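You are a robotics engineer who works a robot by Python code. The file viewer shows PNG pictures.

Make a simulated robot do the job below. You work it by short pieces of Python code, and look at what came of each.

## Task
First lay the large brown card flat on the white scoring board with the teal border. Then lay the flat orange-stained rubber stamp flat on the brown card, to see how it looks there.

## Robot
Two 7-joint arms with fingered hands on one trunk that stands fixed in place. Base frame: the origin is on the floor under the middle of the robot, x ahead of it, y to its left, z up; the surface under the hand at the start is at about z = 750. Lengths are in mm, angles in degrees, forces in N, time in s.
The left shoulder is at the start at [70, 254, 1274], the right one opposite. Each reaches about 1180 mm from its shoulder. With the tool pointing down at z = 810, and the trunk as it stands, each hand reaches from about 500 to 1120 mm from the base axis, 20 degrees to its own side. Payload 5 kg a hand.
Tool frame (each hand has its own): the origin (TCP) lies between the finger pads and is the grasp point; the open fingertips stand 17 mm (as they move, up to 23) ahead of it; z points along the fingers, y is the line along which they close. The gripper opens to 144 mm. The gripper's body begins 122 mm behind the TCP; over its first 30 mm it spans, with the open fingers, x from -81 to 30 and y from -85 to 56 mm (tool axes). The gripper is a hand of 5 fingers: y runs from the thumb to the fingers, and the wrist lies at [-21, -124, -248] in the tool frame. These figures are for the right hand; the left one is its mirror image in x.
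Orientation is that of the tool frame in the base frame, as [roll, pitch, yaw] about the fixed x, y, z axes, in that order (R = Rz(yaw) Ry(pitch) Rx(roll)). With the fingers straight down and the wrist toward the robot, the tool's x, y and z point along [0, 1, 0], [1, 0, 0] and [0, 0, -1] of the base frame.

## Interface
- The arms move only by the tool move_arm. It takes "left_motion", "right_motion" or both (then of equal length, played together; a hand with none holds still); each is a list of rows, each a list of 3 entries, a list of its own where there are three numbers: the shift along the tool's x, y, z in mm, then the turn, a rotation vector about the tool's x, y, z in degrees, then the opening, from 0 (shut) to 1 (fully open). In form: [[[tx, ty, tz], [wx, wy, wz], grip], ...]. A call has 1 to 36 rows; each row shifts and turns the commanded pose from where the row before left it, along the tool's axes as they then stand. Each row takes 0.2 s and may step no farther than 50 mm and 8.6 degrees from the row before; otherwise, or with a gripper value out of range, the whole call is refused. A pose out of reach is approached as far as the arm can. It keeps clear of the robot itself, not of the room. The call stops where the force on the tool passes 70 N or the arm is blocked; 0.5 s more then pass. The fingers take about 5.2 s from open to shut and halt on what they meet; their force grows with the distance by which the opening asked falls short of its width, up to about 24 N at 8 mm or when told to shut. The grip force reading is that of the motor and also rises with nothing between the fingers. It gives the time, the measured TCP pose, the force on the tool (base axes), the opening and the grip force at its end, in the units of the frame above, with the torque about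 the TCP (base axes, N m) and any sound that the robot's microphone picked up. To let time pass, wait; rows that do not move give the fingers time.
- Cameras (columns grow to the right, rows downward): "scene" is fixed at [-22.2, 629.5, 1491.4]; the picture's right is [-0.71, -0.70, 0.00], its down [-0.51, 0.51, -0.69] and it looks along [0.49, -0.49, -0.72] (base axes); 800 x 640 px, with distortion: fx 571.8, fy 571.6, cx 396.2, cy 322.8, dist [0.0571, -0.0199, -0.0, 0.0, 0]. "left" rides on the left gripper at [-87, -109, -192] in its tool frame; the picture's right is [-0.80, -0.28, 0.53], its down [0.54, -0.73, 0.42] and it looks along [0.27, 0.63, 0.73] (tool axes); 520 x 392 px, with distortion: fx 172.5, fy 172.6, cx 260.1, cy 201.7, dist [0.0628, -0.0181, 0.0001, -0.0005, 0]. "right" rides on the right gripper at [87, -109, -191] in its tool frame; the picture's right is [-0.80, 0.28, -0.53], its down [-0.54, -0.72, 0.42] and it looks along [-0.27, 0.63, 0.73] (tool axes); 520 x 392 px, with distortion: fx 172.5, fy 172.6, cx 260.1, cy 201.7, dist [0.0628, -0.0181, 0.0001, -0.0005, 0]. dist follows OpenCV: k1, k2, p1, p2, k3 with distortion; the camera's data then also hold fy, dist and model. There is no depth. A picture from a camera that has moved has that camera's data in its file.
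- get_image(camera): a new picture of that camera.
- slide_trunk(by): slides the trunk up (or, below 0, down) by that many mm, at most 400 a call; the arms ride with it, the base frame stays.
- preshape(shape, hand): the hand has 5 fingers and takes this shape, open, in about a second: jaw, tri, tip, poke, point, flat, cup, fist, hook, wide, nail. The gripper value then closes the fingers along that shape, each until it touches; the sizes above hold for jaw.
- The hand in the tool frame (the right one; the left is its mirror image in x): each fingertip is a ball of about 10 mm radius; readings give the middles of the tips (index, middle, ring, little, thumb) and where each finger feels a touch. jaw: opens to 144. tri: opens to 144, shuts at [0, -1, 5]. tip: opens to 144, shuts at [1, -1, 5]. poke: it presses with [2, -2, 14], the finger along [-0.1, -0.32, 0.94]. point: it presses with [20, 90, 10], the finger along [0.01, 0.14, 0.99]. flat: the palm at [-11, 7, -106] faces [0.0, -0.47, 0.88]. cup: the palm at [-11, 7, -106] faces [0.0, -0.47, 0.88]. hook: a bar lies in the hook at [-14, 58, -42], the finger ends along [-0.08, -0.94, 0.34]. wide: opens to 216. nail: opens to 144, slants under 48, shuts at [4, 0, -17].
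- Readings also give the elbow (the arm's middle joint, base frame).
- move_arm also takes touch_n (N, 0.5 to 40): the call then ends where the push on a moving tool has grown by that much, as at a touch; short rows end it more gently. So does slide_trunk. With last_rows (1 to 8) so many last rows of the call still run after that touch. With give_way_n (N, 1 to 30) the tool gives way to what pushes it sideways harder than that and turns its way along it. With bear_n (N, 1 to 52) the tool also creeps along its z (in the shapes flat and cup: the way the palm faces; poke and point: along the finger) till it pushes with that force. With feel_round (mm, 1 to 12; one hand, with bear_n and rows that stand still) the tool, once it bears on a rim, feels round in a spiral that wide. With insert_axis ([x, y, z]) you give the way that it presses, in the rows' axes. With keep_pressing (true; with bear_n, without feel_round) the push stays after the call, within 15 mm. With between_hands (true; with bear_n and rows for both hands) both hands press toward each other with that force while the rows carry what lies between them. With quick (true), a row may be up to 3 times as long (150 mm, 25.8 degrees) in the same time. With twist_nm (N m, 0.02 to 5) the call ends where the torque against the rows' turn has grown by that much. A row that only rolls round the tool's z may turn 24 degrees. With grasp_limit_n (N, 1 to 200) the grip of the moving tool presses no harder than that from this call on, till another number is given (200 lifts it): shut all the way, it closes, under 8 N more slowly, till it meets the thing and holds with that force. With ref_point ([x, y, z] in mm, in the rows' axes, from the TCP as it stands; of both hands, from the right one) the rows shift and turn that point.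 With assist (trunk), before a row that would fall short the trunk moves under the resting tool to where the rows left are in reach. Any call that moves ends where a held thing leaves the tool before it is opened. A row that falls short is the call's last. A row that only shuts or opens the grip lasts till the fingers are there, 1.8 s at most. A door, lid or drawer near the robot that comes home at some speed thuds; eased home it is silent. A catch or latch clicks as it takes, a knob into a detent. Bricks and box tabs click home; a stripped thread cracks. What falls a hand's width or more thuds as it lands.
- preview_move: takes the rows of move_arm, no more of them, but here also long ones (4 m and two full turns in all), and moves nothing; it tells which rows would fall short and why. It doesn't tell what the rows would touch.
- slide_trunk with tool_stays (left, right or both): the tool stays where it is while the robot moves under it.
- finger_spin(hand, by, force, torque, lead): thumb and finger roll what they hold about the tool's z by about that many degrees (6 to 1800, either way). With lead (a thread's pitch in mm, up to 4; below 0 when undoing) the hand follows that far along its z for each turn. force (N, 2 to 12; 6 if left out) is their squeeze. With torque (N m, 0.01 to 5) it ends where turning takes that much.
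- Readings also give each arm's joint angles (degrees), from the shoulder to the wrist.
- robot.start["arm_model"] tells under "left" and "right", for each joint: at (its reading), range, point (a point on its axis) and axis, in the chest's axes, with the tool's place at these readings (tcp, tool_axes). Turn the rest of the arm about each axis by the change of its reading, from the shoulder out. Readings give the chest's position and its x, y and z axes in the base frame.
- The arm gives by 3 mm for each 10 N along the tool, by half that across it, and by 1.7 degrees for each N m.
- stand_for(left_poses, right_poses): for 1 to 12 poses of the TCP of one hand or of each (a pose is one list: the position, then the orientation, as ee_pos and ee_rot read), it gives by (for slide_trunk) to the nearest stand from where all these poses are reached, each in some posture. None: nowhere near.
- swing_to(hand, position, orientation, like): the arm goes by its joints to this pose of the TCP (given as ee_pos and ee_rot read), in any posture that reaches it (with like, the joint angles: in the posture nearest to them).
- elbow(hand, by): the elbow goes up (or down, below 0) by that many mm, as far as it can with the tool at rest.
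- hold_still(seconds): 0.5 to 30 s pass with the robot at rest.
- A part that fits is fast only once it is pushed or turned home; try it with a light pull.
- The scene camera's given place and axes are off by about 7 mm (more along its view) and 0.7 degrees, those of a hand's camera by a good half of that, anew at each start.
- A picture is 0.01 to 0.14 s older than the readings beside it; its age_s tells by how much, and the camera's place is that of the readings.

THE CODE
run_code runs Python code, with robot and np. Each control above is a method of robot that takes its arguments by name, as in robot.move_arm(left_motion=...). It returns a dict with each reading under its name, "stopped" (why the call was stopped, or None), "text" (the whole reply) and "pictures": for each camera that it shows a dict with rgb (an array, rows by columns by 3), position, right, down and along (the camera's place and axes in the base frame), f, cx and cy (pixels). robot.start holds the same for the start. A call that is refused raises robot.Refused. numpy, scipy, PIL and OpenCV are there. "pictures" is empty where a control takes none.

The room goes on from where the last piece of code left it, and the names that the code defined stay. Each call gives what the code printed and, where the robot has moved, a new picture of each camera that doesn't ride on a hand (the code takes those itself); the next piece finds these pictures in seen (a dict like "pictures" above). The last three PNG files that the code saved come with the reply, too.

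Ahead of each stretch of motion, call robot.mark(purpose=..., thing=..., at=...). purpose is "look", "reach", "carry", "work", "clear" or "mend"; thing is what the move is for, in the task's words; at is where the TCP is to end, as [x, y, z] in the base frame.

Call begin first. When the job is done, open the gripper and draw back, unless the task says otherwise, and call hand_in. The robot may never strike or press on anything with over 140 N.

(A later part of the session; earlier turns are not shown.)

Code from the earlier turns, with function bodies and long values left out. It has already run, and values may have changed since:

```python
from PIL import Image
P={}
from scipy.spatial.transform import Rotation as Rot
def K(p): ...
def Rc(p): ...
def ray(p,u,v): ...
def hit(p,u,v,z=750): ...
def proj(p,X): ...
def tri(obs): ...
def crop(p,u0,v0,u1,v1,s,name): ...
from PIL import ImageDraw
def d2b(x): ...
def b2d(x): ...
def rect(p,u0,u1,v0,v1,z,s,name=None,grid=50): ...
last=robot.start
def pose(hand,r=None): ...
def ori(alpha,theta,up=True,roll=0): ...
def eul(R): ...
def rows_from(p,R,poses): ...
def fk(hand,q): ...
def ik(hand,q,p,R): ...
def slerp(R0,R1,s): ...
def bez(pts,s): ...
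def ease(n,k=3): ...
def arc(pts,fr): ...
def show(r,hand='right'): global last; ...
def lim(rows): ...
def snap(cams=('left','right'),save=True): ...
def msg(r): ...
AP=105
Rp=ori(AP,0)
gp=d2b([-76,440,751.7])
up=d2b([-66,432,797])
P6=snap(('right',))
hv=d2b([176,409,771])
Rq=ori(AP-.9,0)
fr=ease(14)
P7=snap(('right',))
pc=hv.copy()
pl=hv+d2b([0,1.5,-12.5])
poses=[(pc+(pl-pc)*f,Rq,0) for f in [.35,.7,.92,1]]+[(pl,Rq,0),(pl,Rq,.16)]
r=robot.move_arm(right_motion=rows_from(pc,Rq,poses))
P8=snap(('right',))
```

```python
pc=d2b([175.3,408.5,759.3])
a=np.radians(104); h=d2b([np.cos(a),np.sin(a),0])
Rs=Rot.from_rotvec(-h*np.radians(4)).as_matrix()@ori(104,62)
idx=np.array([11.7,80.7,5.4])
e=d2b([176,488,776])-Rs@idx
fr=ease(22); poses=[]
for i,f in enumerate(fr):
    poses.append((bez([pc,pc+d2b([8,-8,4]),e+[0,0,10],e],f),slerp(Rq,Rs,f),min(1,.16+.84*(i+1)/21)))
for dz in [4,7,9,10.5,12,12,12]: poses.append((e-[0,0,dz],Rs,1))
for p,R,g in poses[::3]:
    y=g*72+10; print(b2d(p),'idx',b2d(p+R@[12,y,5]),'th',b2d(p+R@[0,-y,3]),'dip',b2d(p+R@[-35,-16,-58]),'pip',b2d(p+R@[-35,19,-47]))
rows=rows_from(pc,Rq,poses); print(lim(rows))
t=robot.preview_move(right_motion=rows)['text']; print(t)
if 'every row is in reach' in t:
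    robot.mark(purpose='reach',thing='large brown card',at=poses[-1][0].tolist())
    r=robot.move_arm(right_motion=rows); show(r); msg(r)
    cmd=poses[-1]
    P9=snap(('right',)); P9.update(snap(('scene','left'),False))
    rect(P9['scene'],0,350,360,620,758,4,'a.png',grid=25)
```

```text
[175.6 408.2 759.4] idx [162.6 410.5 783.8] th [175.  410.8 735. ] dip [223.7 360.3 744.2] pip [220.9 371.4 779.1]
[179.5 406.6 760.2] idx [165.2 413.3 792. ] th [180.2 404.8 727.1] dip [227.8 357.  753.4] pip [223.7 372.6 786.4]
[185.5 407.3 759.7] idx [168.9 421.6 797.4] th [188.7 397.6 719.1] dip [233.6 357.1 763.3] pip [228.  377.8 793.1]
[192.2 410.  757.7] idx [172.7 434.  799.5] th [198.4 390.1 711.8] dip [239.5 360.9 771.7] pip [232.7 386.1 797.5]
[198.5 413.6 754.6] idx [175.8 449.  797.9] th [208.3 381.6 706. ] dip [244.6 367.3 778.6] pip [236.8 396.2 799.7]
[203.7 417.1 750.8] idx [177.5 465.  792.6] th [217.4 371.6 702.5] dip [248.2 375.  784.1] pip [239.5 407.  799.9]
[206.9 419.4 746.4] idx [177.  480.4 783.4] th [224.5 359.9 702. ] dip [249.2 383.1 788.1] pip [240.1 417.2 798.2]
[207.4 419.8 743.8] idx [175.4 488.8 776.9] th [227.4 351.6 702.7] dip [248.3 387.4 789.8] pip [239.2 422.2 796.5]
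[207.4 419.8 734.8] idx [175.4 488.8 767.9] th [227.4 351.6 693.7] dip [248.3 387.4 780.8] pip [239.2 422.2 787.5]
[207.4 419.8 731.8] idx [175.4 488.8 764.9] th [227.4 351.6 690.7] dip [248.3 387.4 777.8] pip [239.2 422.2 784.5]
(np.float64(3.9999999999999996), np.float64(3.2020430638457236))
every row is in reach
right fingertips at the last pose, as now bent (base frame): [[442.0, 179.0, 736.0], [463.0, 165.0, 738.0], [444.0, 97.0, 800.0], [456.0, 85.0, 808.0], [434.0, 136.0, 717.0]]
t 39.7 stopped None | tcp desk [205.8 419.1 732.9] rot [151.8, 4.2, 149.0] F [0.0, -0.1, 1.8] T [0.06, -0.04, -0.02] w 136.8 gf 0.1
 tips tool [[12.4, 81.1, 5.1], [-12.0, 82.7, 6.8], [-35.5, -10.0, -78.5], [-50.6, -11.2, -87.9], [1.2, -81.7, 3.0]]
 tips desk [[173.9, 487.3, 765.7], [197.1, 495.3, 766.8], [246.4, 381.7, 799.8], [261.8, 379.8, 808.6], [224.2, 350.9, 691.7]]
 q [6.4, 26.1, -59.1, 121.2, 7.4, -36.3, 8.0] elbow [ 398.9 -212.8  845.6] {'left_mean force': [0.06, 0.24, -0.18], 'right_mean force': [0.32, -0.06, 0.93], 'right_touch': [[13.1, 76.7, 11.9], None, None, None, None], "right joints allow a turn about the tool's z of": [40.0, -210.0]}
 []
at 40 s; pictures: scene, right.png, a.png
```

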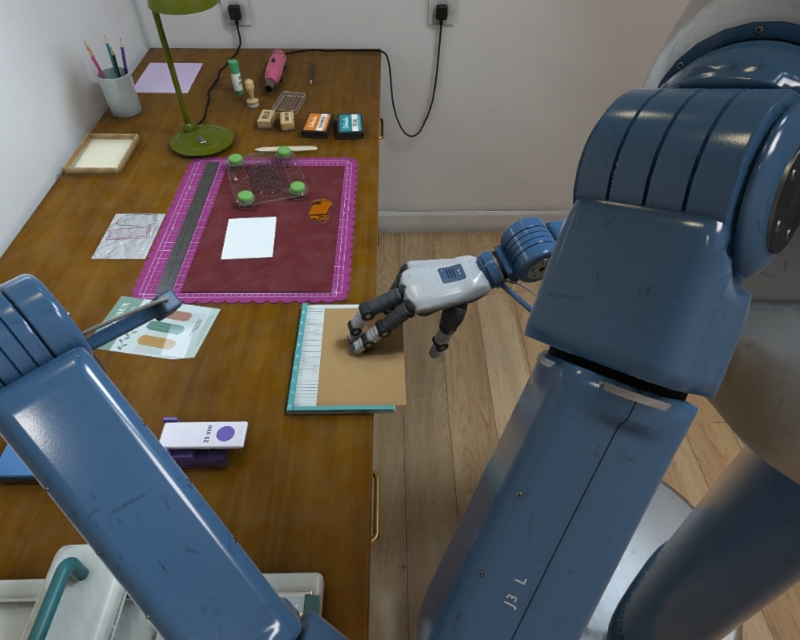

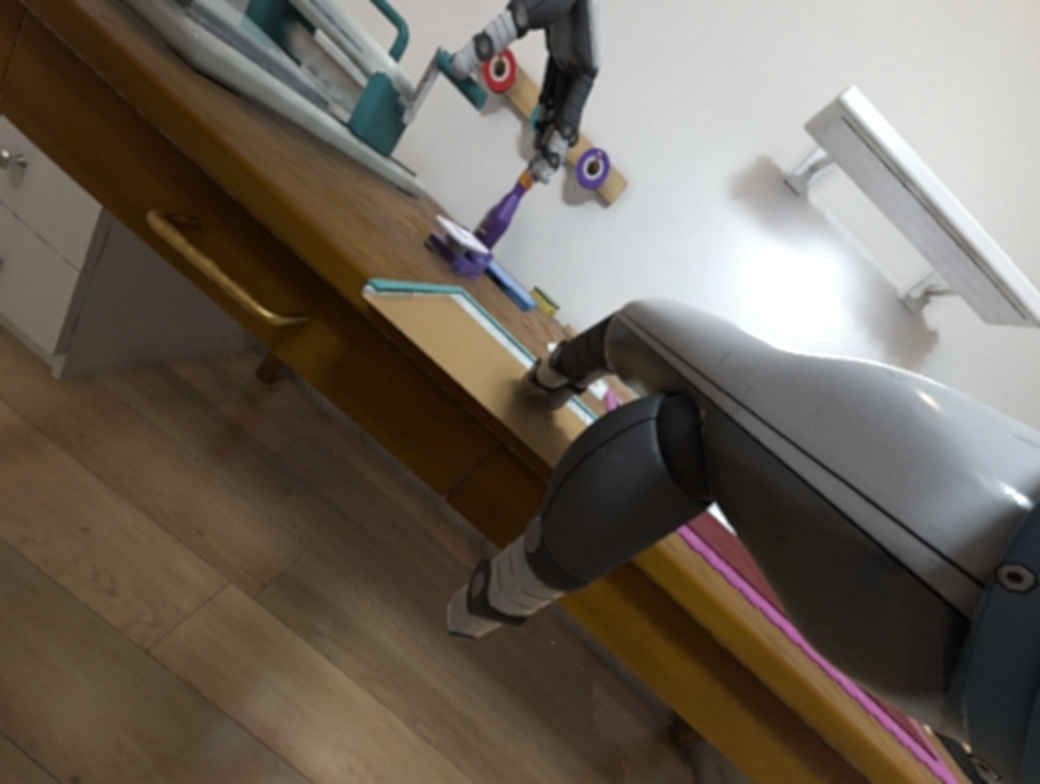

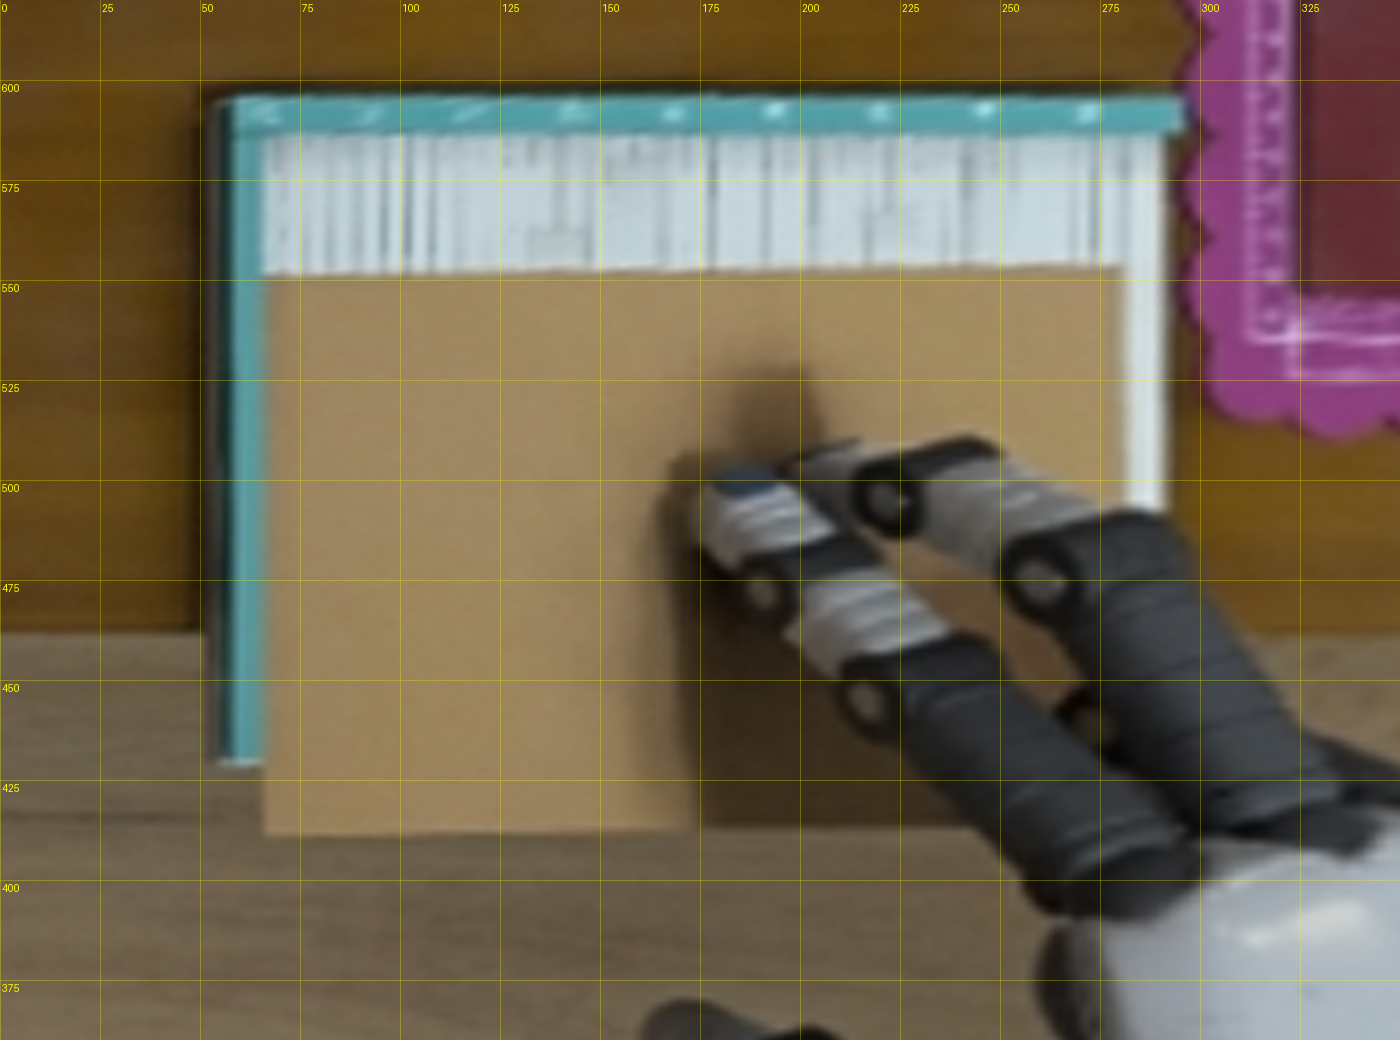

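```python
pc=cmd[0]
poses=[(pc+d2b([4*f,25*f,-min(1,f*5)*.8]),Rs,1) for f in ease(7)]
robot.mark(purpose='work',thing='large brown card',at=poses[-1][0].tolist())
r=robot.move_arm(right_motion=rows_from(pc,Rs,poses)); show(r); msg(r); cmd=poses[-1]
P10=snap(('right',)); P10.update(snap(('scene','left'),False))
rect(P10['scene'],0,350,360,620,758,4,'a.png',grid=25)
rect(P10['left'],0,350,500,620,758,4,'b.png',grid=25)
```

```text
t 41.7 stopped None | tcp desk [210.9 443.9 731.4] rot [151.5, 4.1, 149.0] F [-0.3, 0.0, 2.4] T [0.14, -0.09, 0.0] w 136.1 gf 0.1
 tips tool [[11.9, 82.8, 3.8], [-11.7, 83.0, 6.4], [-35.5, -10.0, -78.5], [-50.6, -11.2, -87.9], [1.2, -81.7, 3.0]]
 tips desk [[179.2, 513.0, 766.6], [201.9, 519.9, 766.1], [251.7, 406.2, 798.0], [267.2, 404.3, 806.7], [229.2, 376.0, 689.8]]
 q [8.7, 24.1, -59.4, 118.3, 8.7, -36.1, 7.6] elbow [ 404.5 -189.2  843.7] {'right_touch': [[12.7, 78.7, 12.0], [-11.1, 79.6, 12.7], None, None, None], "right joints allow a turn about the tool's z of": [40.0, -210.0]}
 []
at 42 s; pictures: scene, right.png, a.png, b.png
```

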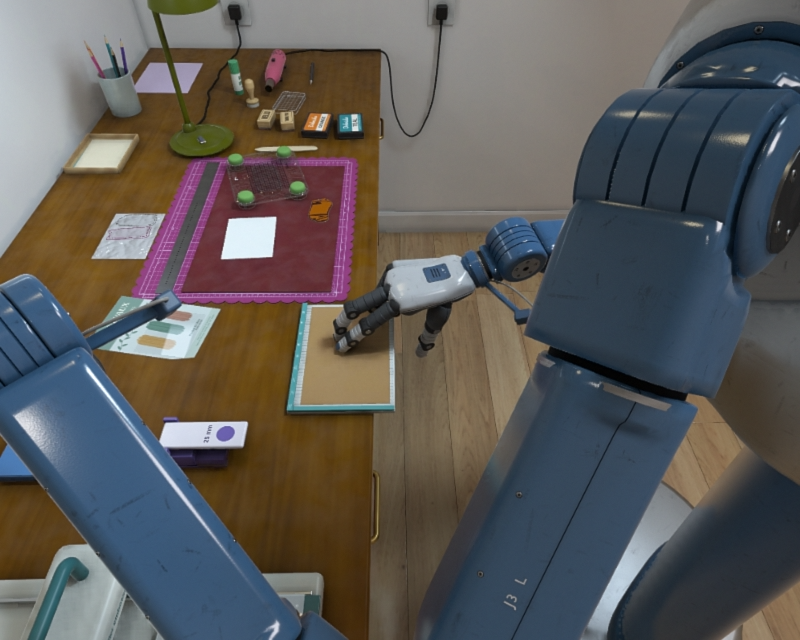

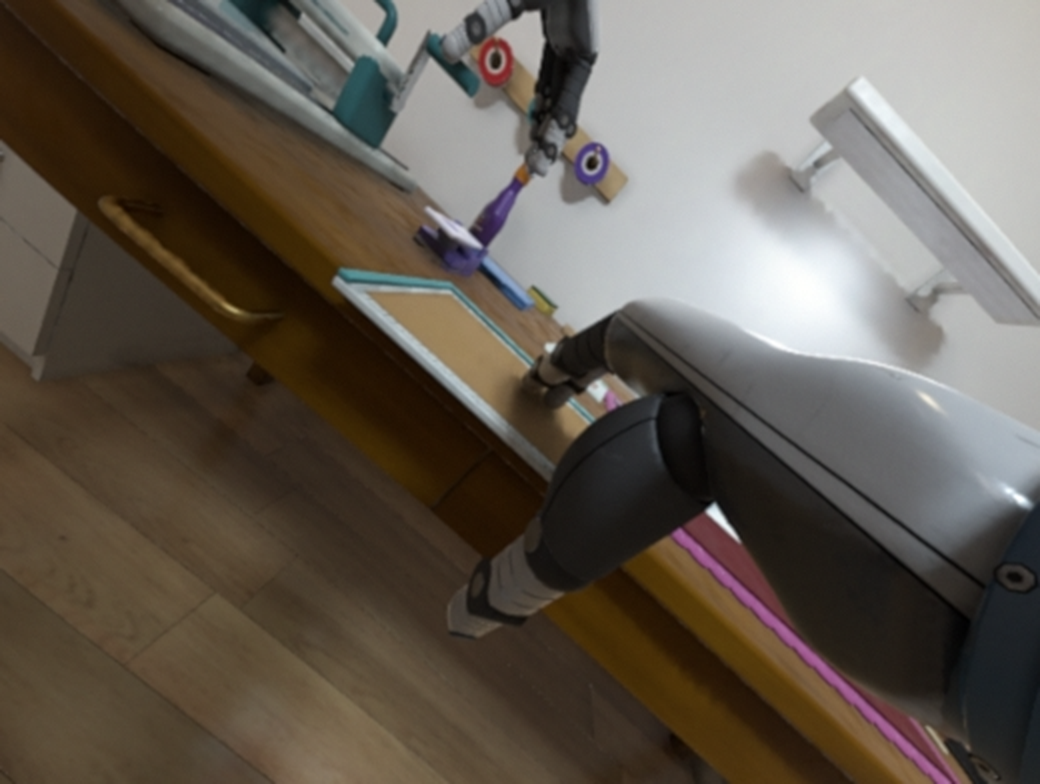

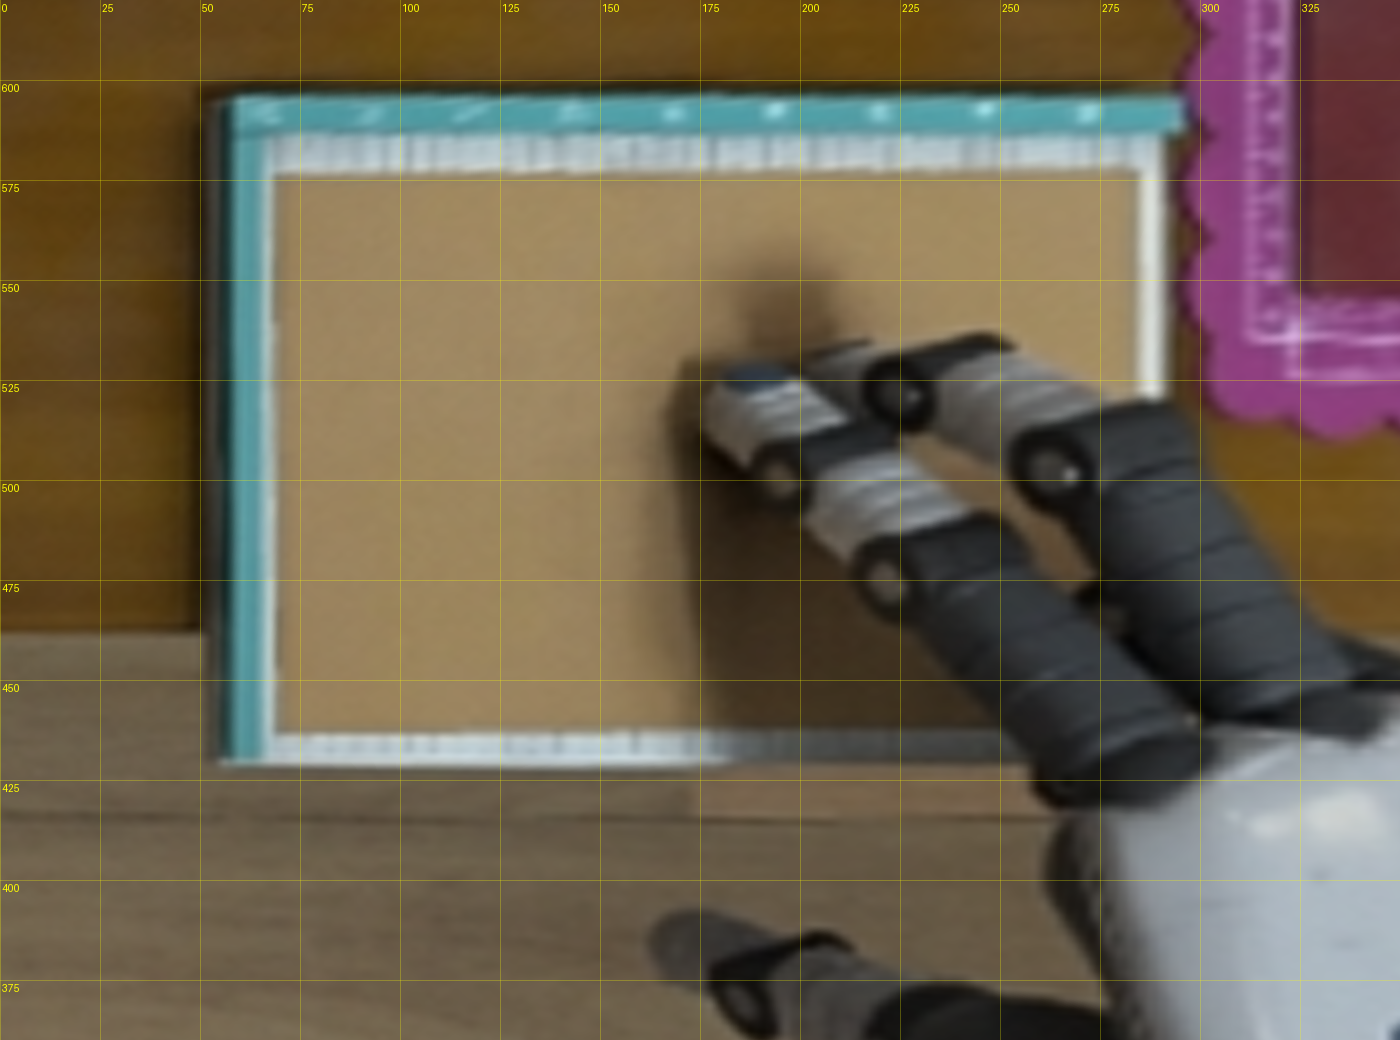

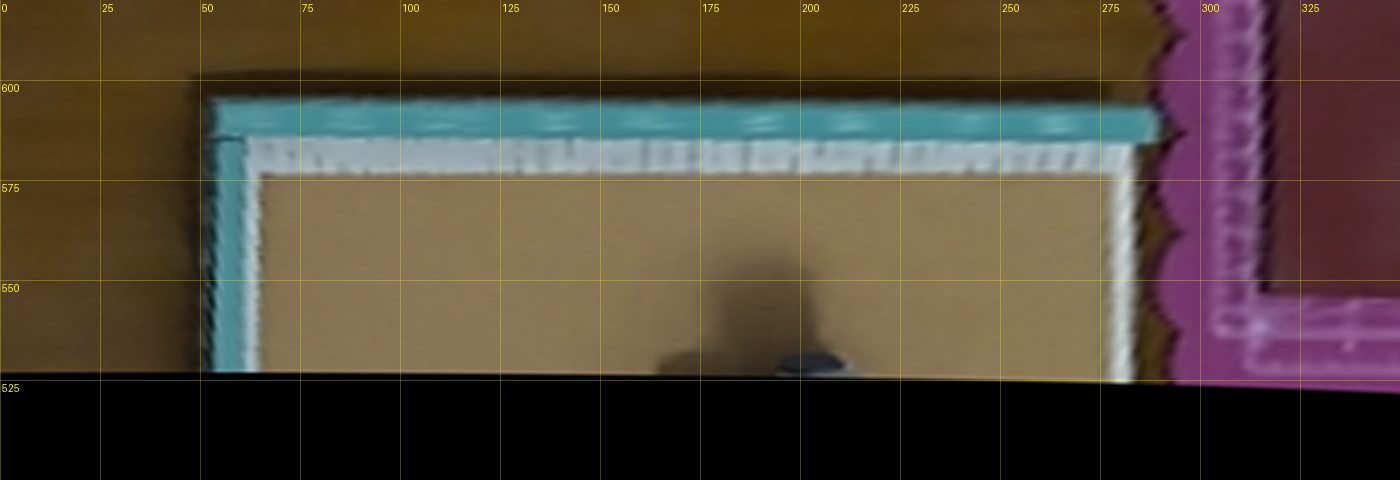

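```python
ims=[rect(p,400,700,500,800,756,3,None,25) for p in (P['scene'],P['right'])]
W=Image.new('RGB',(1800,900)); [W.paste(im,(900*i,0)) for i,im in enumerate(ims)]; W.save('a.png')
ims=[rect(p,530,660,535,635,758,7,None,10) for p in (P10['scene'],P['right'])]
W=Image.new('RGB',(1820,700)); [W.paste(im,(910*i,0)) for i,im in enumerate(ims)]; W.save('b.png')
print(b2d(P['right']['position']),b2d(P['left']['position']),b2d(P10['right']['position']))
rect(P10['right'],250,700,450,800,750,3,'c.png',25)
```

```text
[ 521.2  547.7 1116.4] [ -89.6  639.1 1118.5] [162.3 239.7 841.8]
at 42 s; pictures: a.png, b.png, c.png
```

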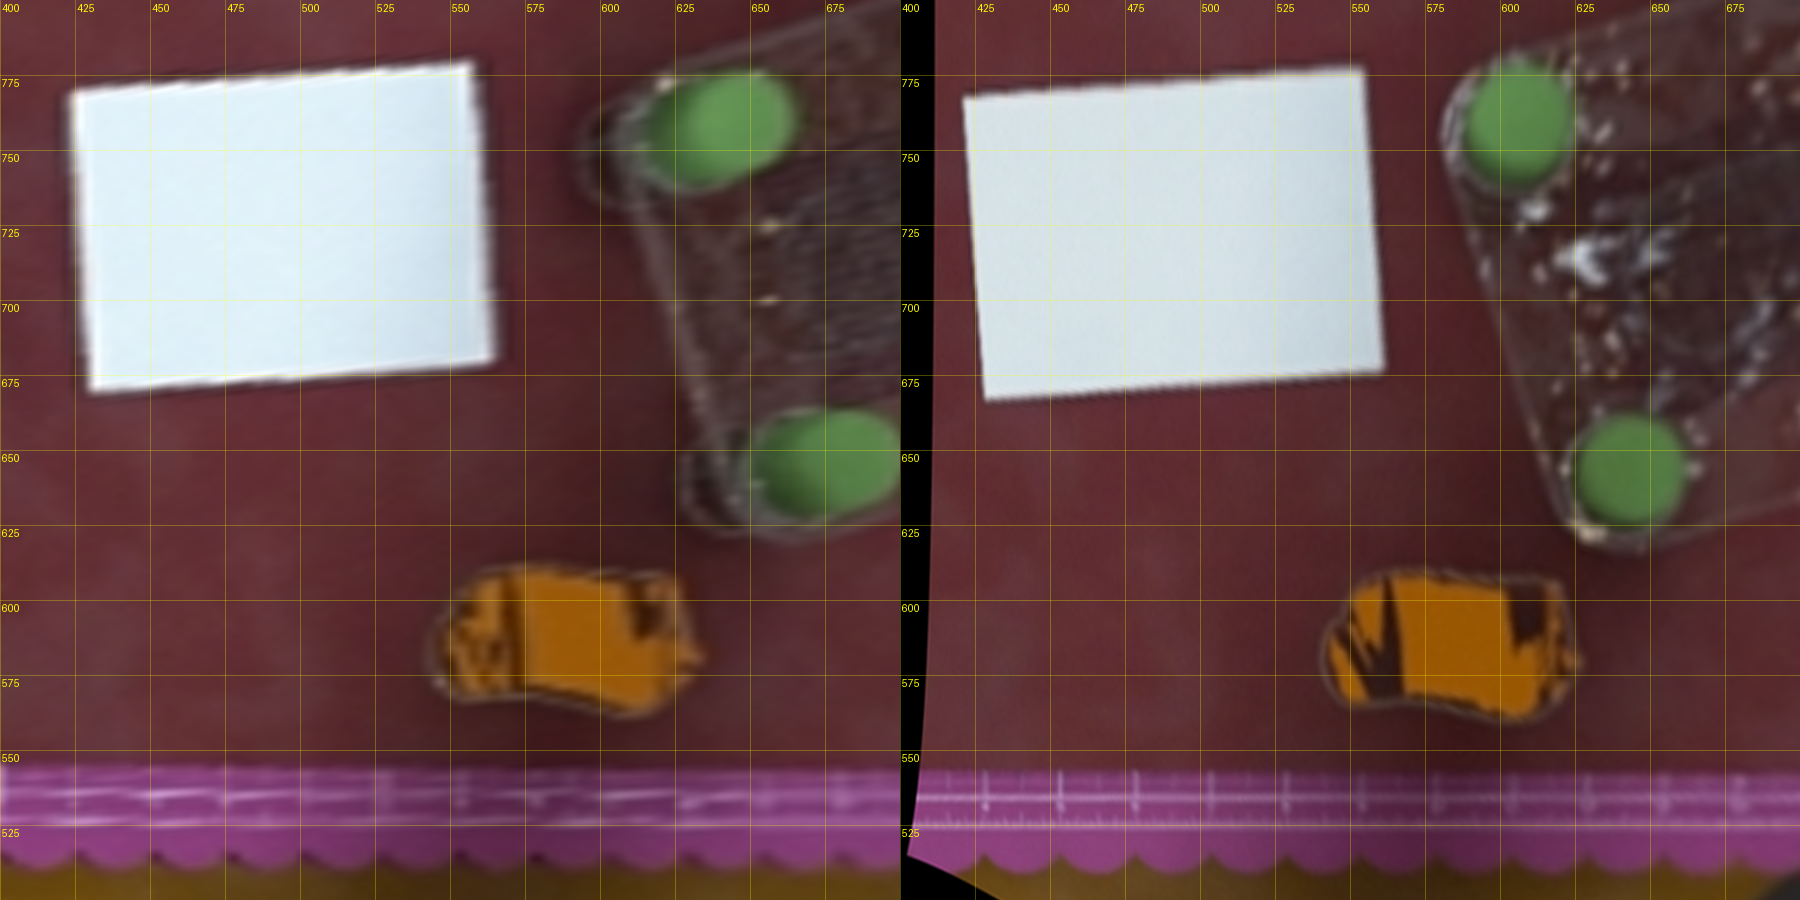

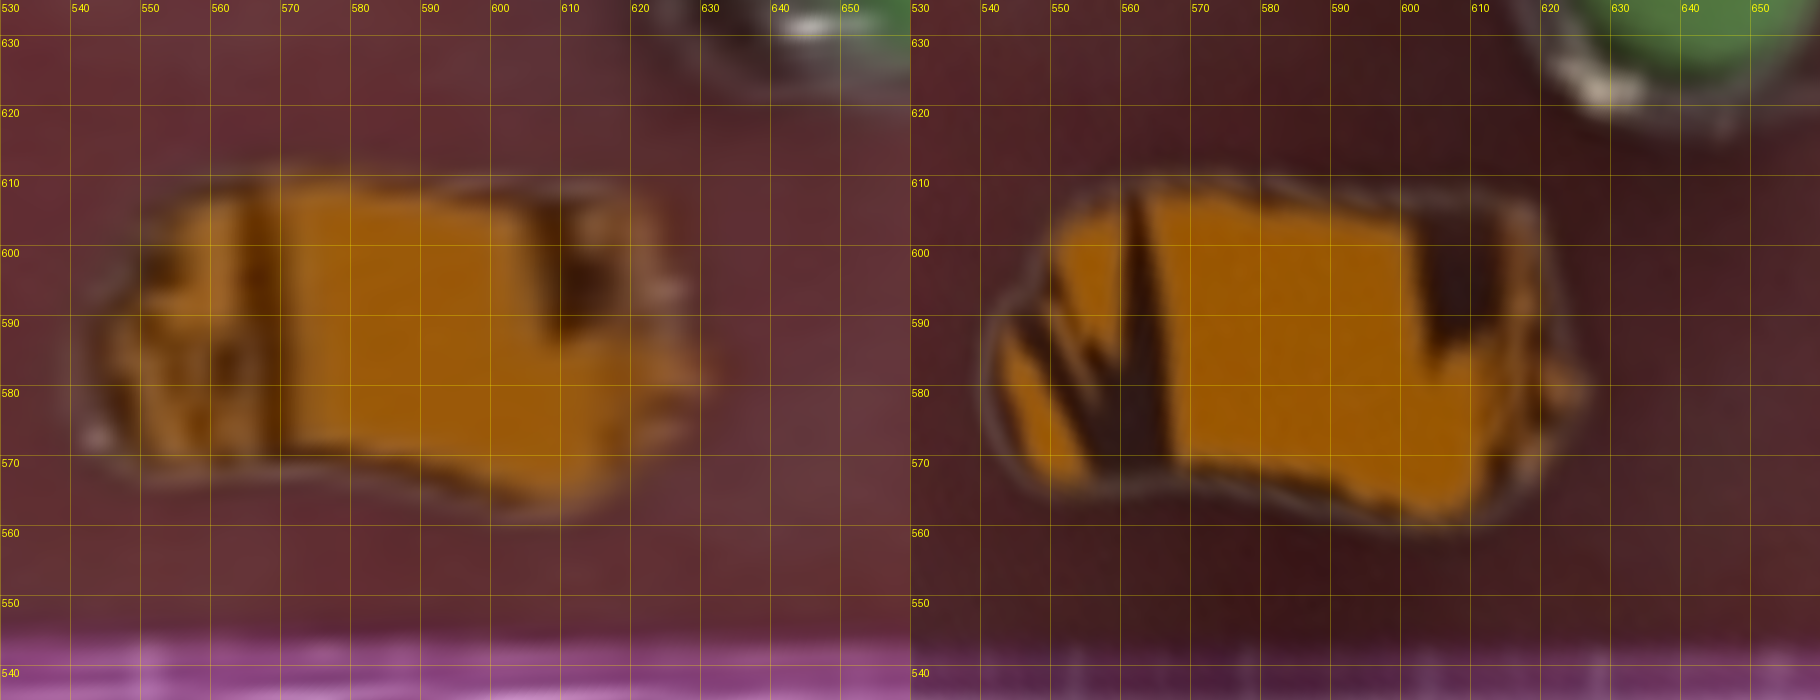

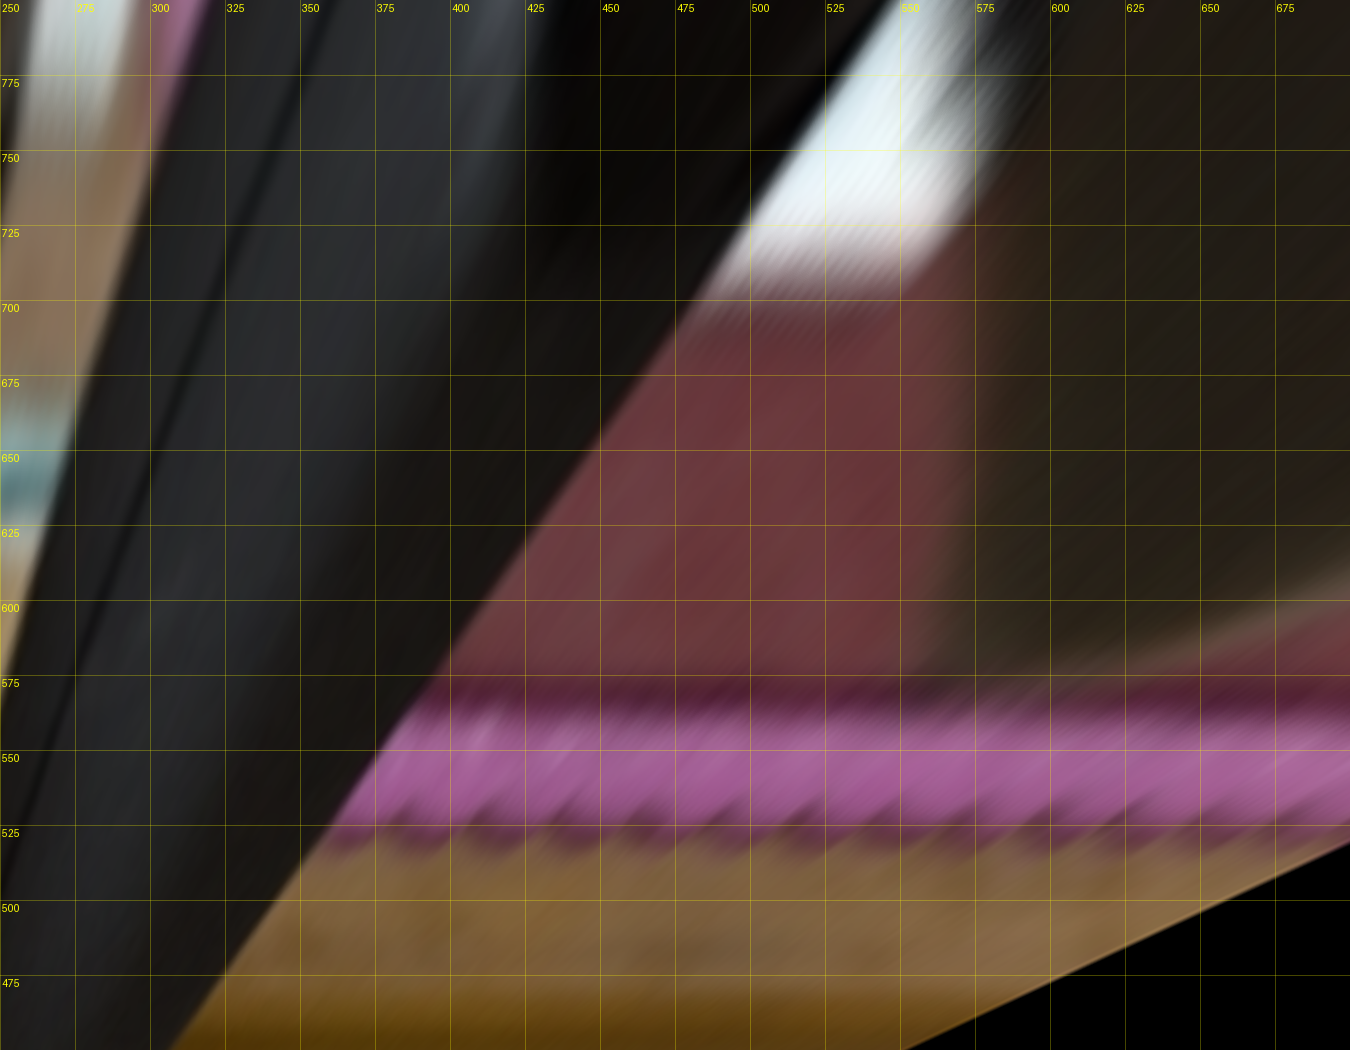

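```python
pc=cmd[0]; Rn=ori(85,90)
m=d2b([285,462,830]); Rm=slerp(Rs,Rn,.35)
fr=ease(6,2)
poses=[(pc+[0,0,6],Rs,1)]+[(p,slerp(Rs,Rm,f*f),1) for p,f in zip(arc([pc+[0,0,6],pc+[0,0,80],m],fr),fr)]
hs=d2b([586,586,800])
fr=ease(18)
poses2=[(p,slerp(Rm,Rn,min(1,f/.9)),max(.39,1-.61*(i+1)/15)) for i,(p,f) in enumerate(zip(arc([m,d2b([400,500,880]),hs+d2b([-15,-5,70]),hs],fr),fr))]
t=robot.preview_move(right_motion=rows_from(pc,Rs,poses+poses2+[(hs-[0,0,40],Rn,.39)]))['text']; print(t)
if 'every row is in reach' in t:
    robot.mark(purpose='clear',thing='large brown card',at=m.tolist())
    r=robot.move_arm(right_motion=rows_from(pc,Rs,poses)); show(r)
    robot.mark(purpose='reach',thing='flat orange-stained rubber stamp',at=d2b([586,586,763]).tolist())
    r=robot.preshape(shape='nail',hand='right'); show(r)
    r=robot.move_arm(right_motion=rows_from(m,Rm,poses2)); show(r); msg(r); cmd=poses2[-1]
    P11=snap(('right',)); P11.update(snap(('scene',),False))
    rect(P11['right'],500,700,510,670,758,6,'a.png',10)
    crop(P11['scene'],260,130,400,250,8,'b.png')
```

```text
every row is in reach
right fingertips at the last pose, as now bent (base frame): [[878.0, 61.0, 756.0], [898.0, 46.0, 757.0], [842.0, -31.0, 840.0], [852.0, -43.0, 850.0], [764.0, -49.0, 758.0]]
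t 46.4 stopped None | tcp desk [283.6 460.8 830.3] rot [161.8, 1.6, 142.8] F [0.6, -0.1, 0.4] T [0.0, 0.02, 0.02] w 136.4 gf 0.1
 tips tool [[12.6, 81.5, 5.0], [-11.3, 82.3, 4.6], [-35.5, -10.0, -78.5], [-50.6, -11.2, -87.9], [1.2, -81.7, 3.0]]
 tips desk [[260.3, 537.4, 850.6], [283.9, 541.1, 851.9], [321.2, 431.4, 902.7], [336.5, 429.3, 911.7], [293.2, 384.7, 801.9]]
 q [19.7, 21.4, -53.1, 125.5, 18.7, -62.8, 12.8] elbow [ 450.4 -117.6  863.5] {"right joints allow a turn about the tool's z of": [60.0, -270.0]}
t 47.4 stopped None | tcp desk [283.6 460.8 830.1] rot [161.7, 1.6, 142.7] F [-0.1, 0.5, -0.7] T [0.01, -0.02, 0.02] w 138.3 gf 0.1
 tips tool [[0.6, 80.6, 4.0], [-12.0, -4.8, -65.1], [-35.5, -10.0, -78.5], [-50.6, -11.2, -87.9], [1.2, -81.7, 3.0]]
 tips desk [[272.5, 537.8, 851.6], [297.0, 437.3, 890.7], [321.2, 431.2, 902.5], [336.5, 429.1, 911.4], [293.0, 384.7, 801.6]]
 q [19.6, 21.4, -53.1, 125.5, 18.4, -62.8, 12.8] elbow [ 450.8 -112.4  863.3] {}
t 51.6 stopped None | tcp desk [587.2 584.9 802.5] rot [179.9, 0.2, 130.3] F [-1.0, 0.2, -0.4] T [0.01, -0.02, 0.04] w 55.7 gf 0.0
 tips tool [[1.1, 37.9, -9.5], [-13.6, -6.5, -66.6], [-35.4, -9.6, -79.4], [-51.5, -11.8, -88.3], [0.2, -38.5, -10.9]]
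 tips desk [[589.4, 622.7, 812.1], [600.0, 577.1, 869.1], [621.4, 572.1, 882.0], [637.2, 568.5, 891.0], [583.6, 546.5, 813.3]]
 q [44.2, 15.6, -44.3, 82.1, 39.8, -68.0, 0.6] elbow [539.9  31.6 960.4] {"right joints allow a turn about the tool's z of": [130.0, -90.0]}
 []
at 52 s; pictures: scene, right.png, a.png, b.png
```

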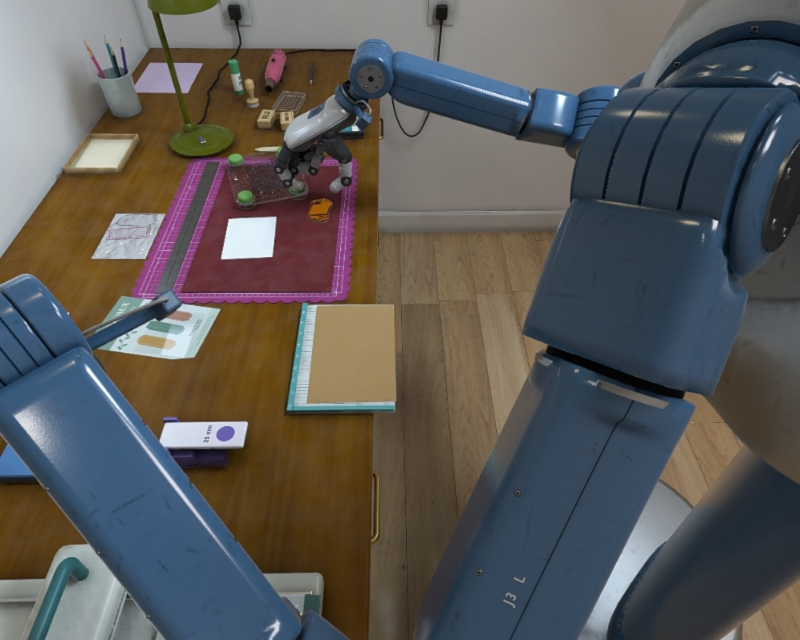

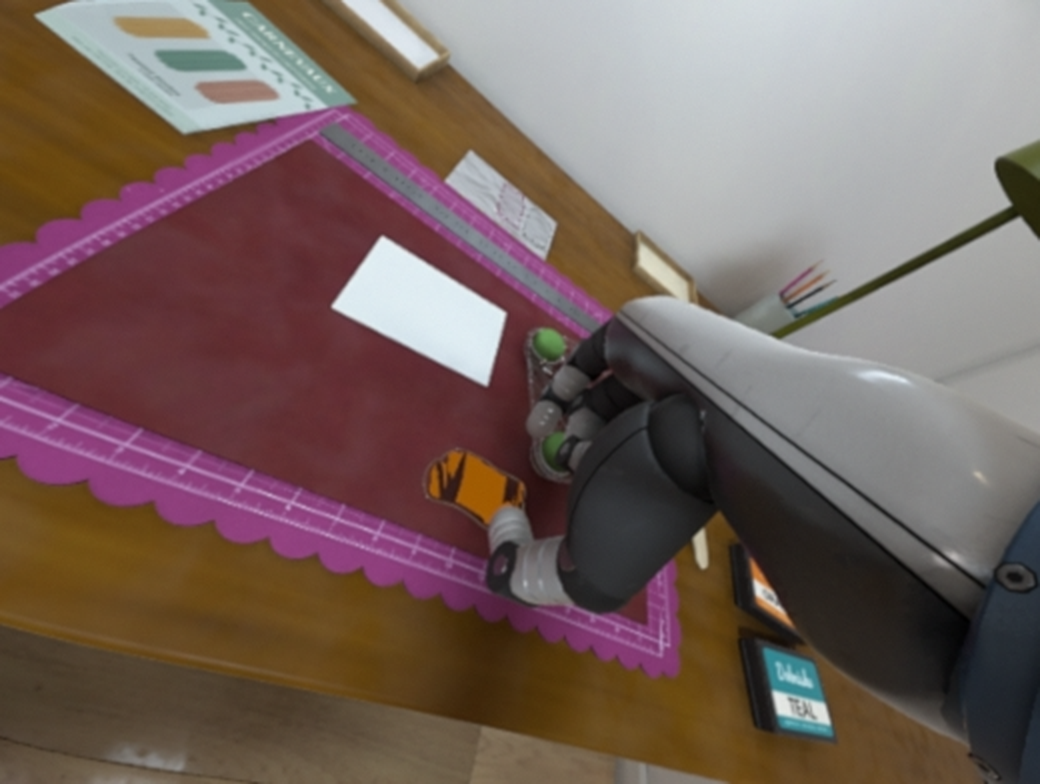

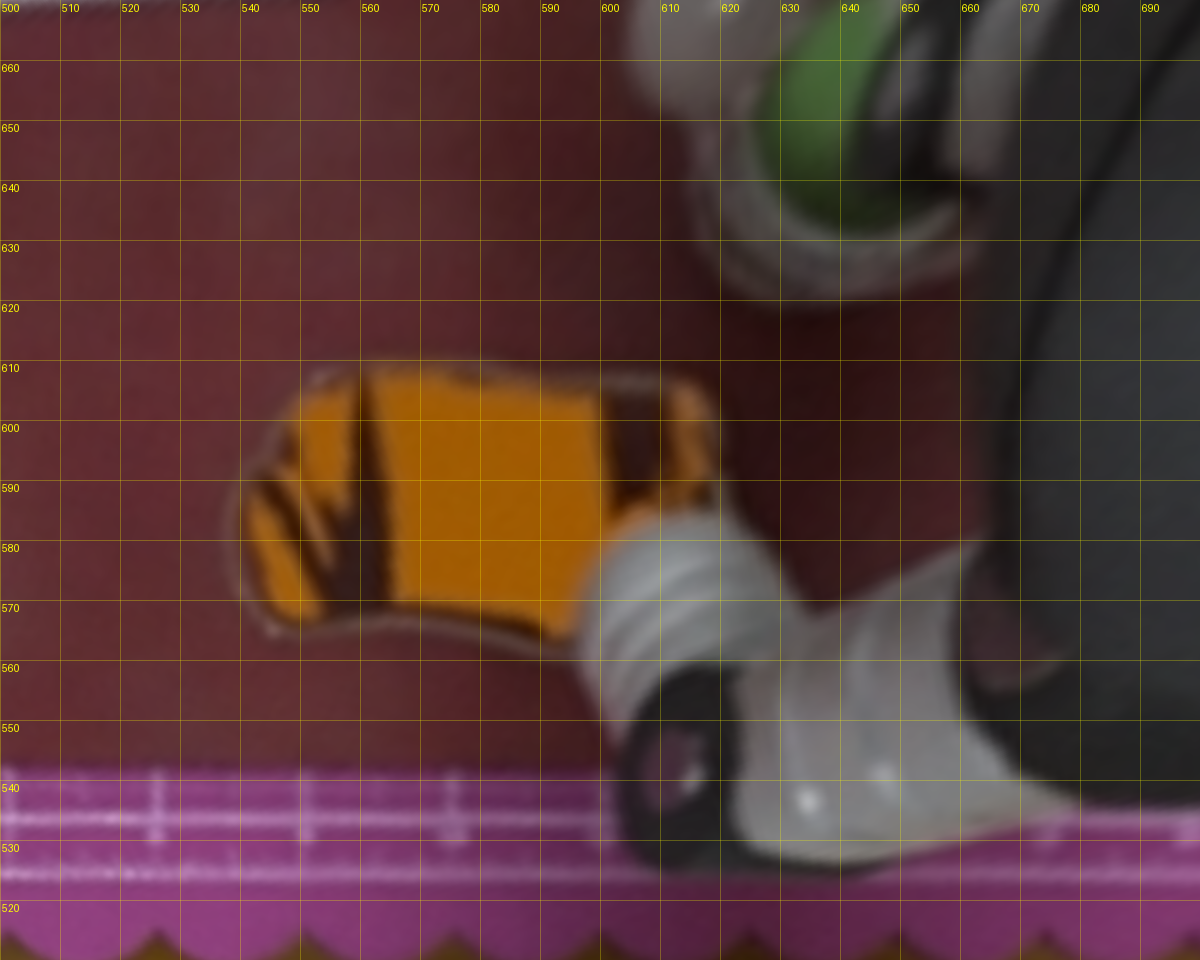

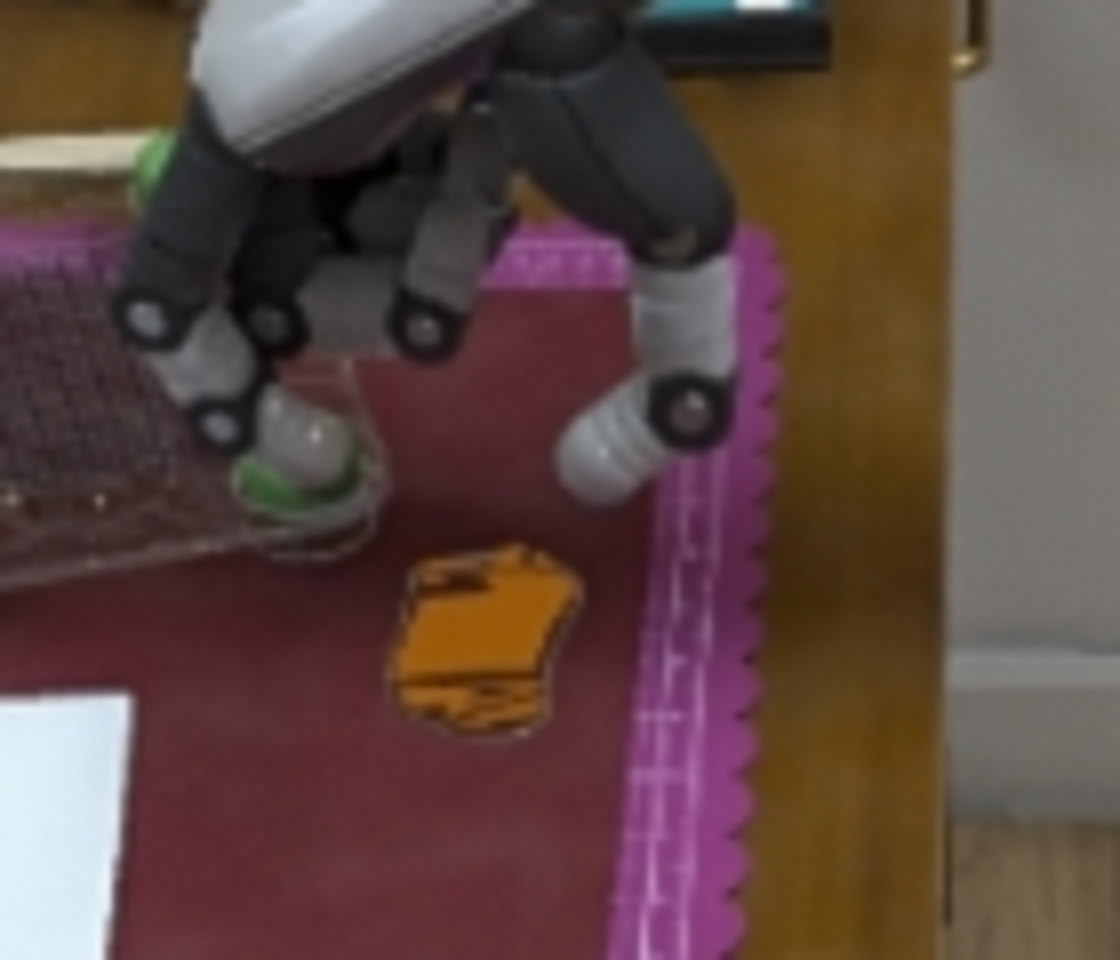

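```python
pc=cmd[0]; lo=pc+d2b([-5,.8,-42.5])
poses=[(p,Rn,.39) for p in arc([pc,pc+d2b([-5,.8,-18]),lo],ease(6))]
robot.mark(purpose='reach',thing='flat orange-stained rubber stamp',at=(lo-[0,0,3]).tolist())
r=robot.move_arm(right_motion=rows_from(pc,Rn,poses)); show(r); msg(r); cmd=poses[-1]
def look():
    Q=snap(('right','scene'),False)
    p,R=pose('right'); tips=[p+R@np.array(last['right_fingertips'][i]) for i in (0,4)]
    for c,name,hw,s in (('right','a.png',55,9),('scene','b.png',45,11)):
        uv=proj(Q[c],tips); u0,v0=(uv.mean(0)-hw).astype(int)
        im=Image.fromarray(Q[c]['rgb'][v0:v0+2*hw,u0:u0+2*hw]).resize((2*hw*s,2*hw*s),Image.BICUBIC); dr=ImageDraw.Draw(im)
        for u,v in uv:
            x,y=(u-u0+.5)*s,(v-v0+.5)*s; dr.ellipse([x-3,y-3,x+3,y+3],fill=(0,255,255))
        im.save(name)
    return Q
P12=look()
```

```text
t 53.1 stopped None | tcp desk [582.7 586.5 758.6] rot [179.9, 0.2, 130.3] F [0.2, -0.7, -0.4] T [0.04, -0.03, -0.01] w 55.7 gf 0.1
 tips tool [[1.1, 37.9, -9.5], [-13.6, -6.5, -66.6], [-35.4, -9.6, -79.4], [-51.5, -11.8, -88.3], [0.2, -38.5, -10.9]]
 tips desk [[584.9, 624.3, 768.2], [595.4, 578.7, 825.2], [616.8, 573.7, 838.1], [632.7, 570.0, 847.1], [579.1, 548.1, 769.4]]
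 q [42.1, 14.8, -45.1, 79.2, 38.6, -64.2, -0.6] elbow [526.4  27.9 953.4] {"right joints allow a turn about the tool's z of": [120.0, -80.0]}
 []
at 53 s; pictures: scene, a.png, b.png
```

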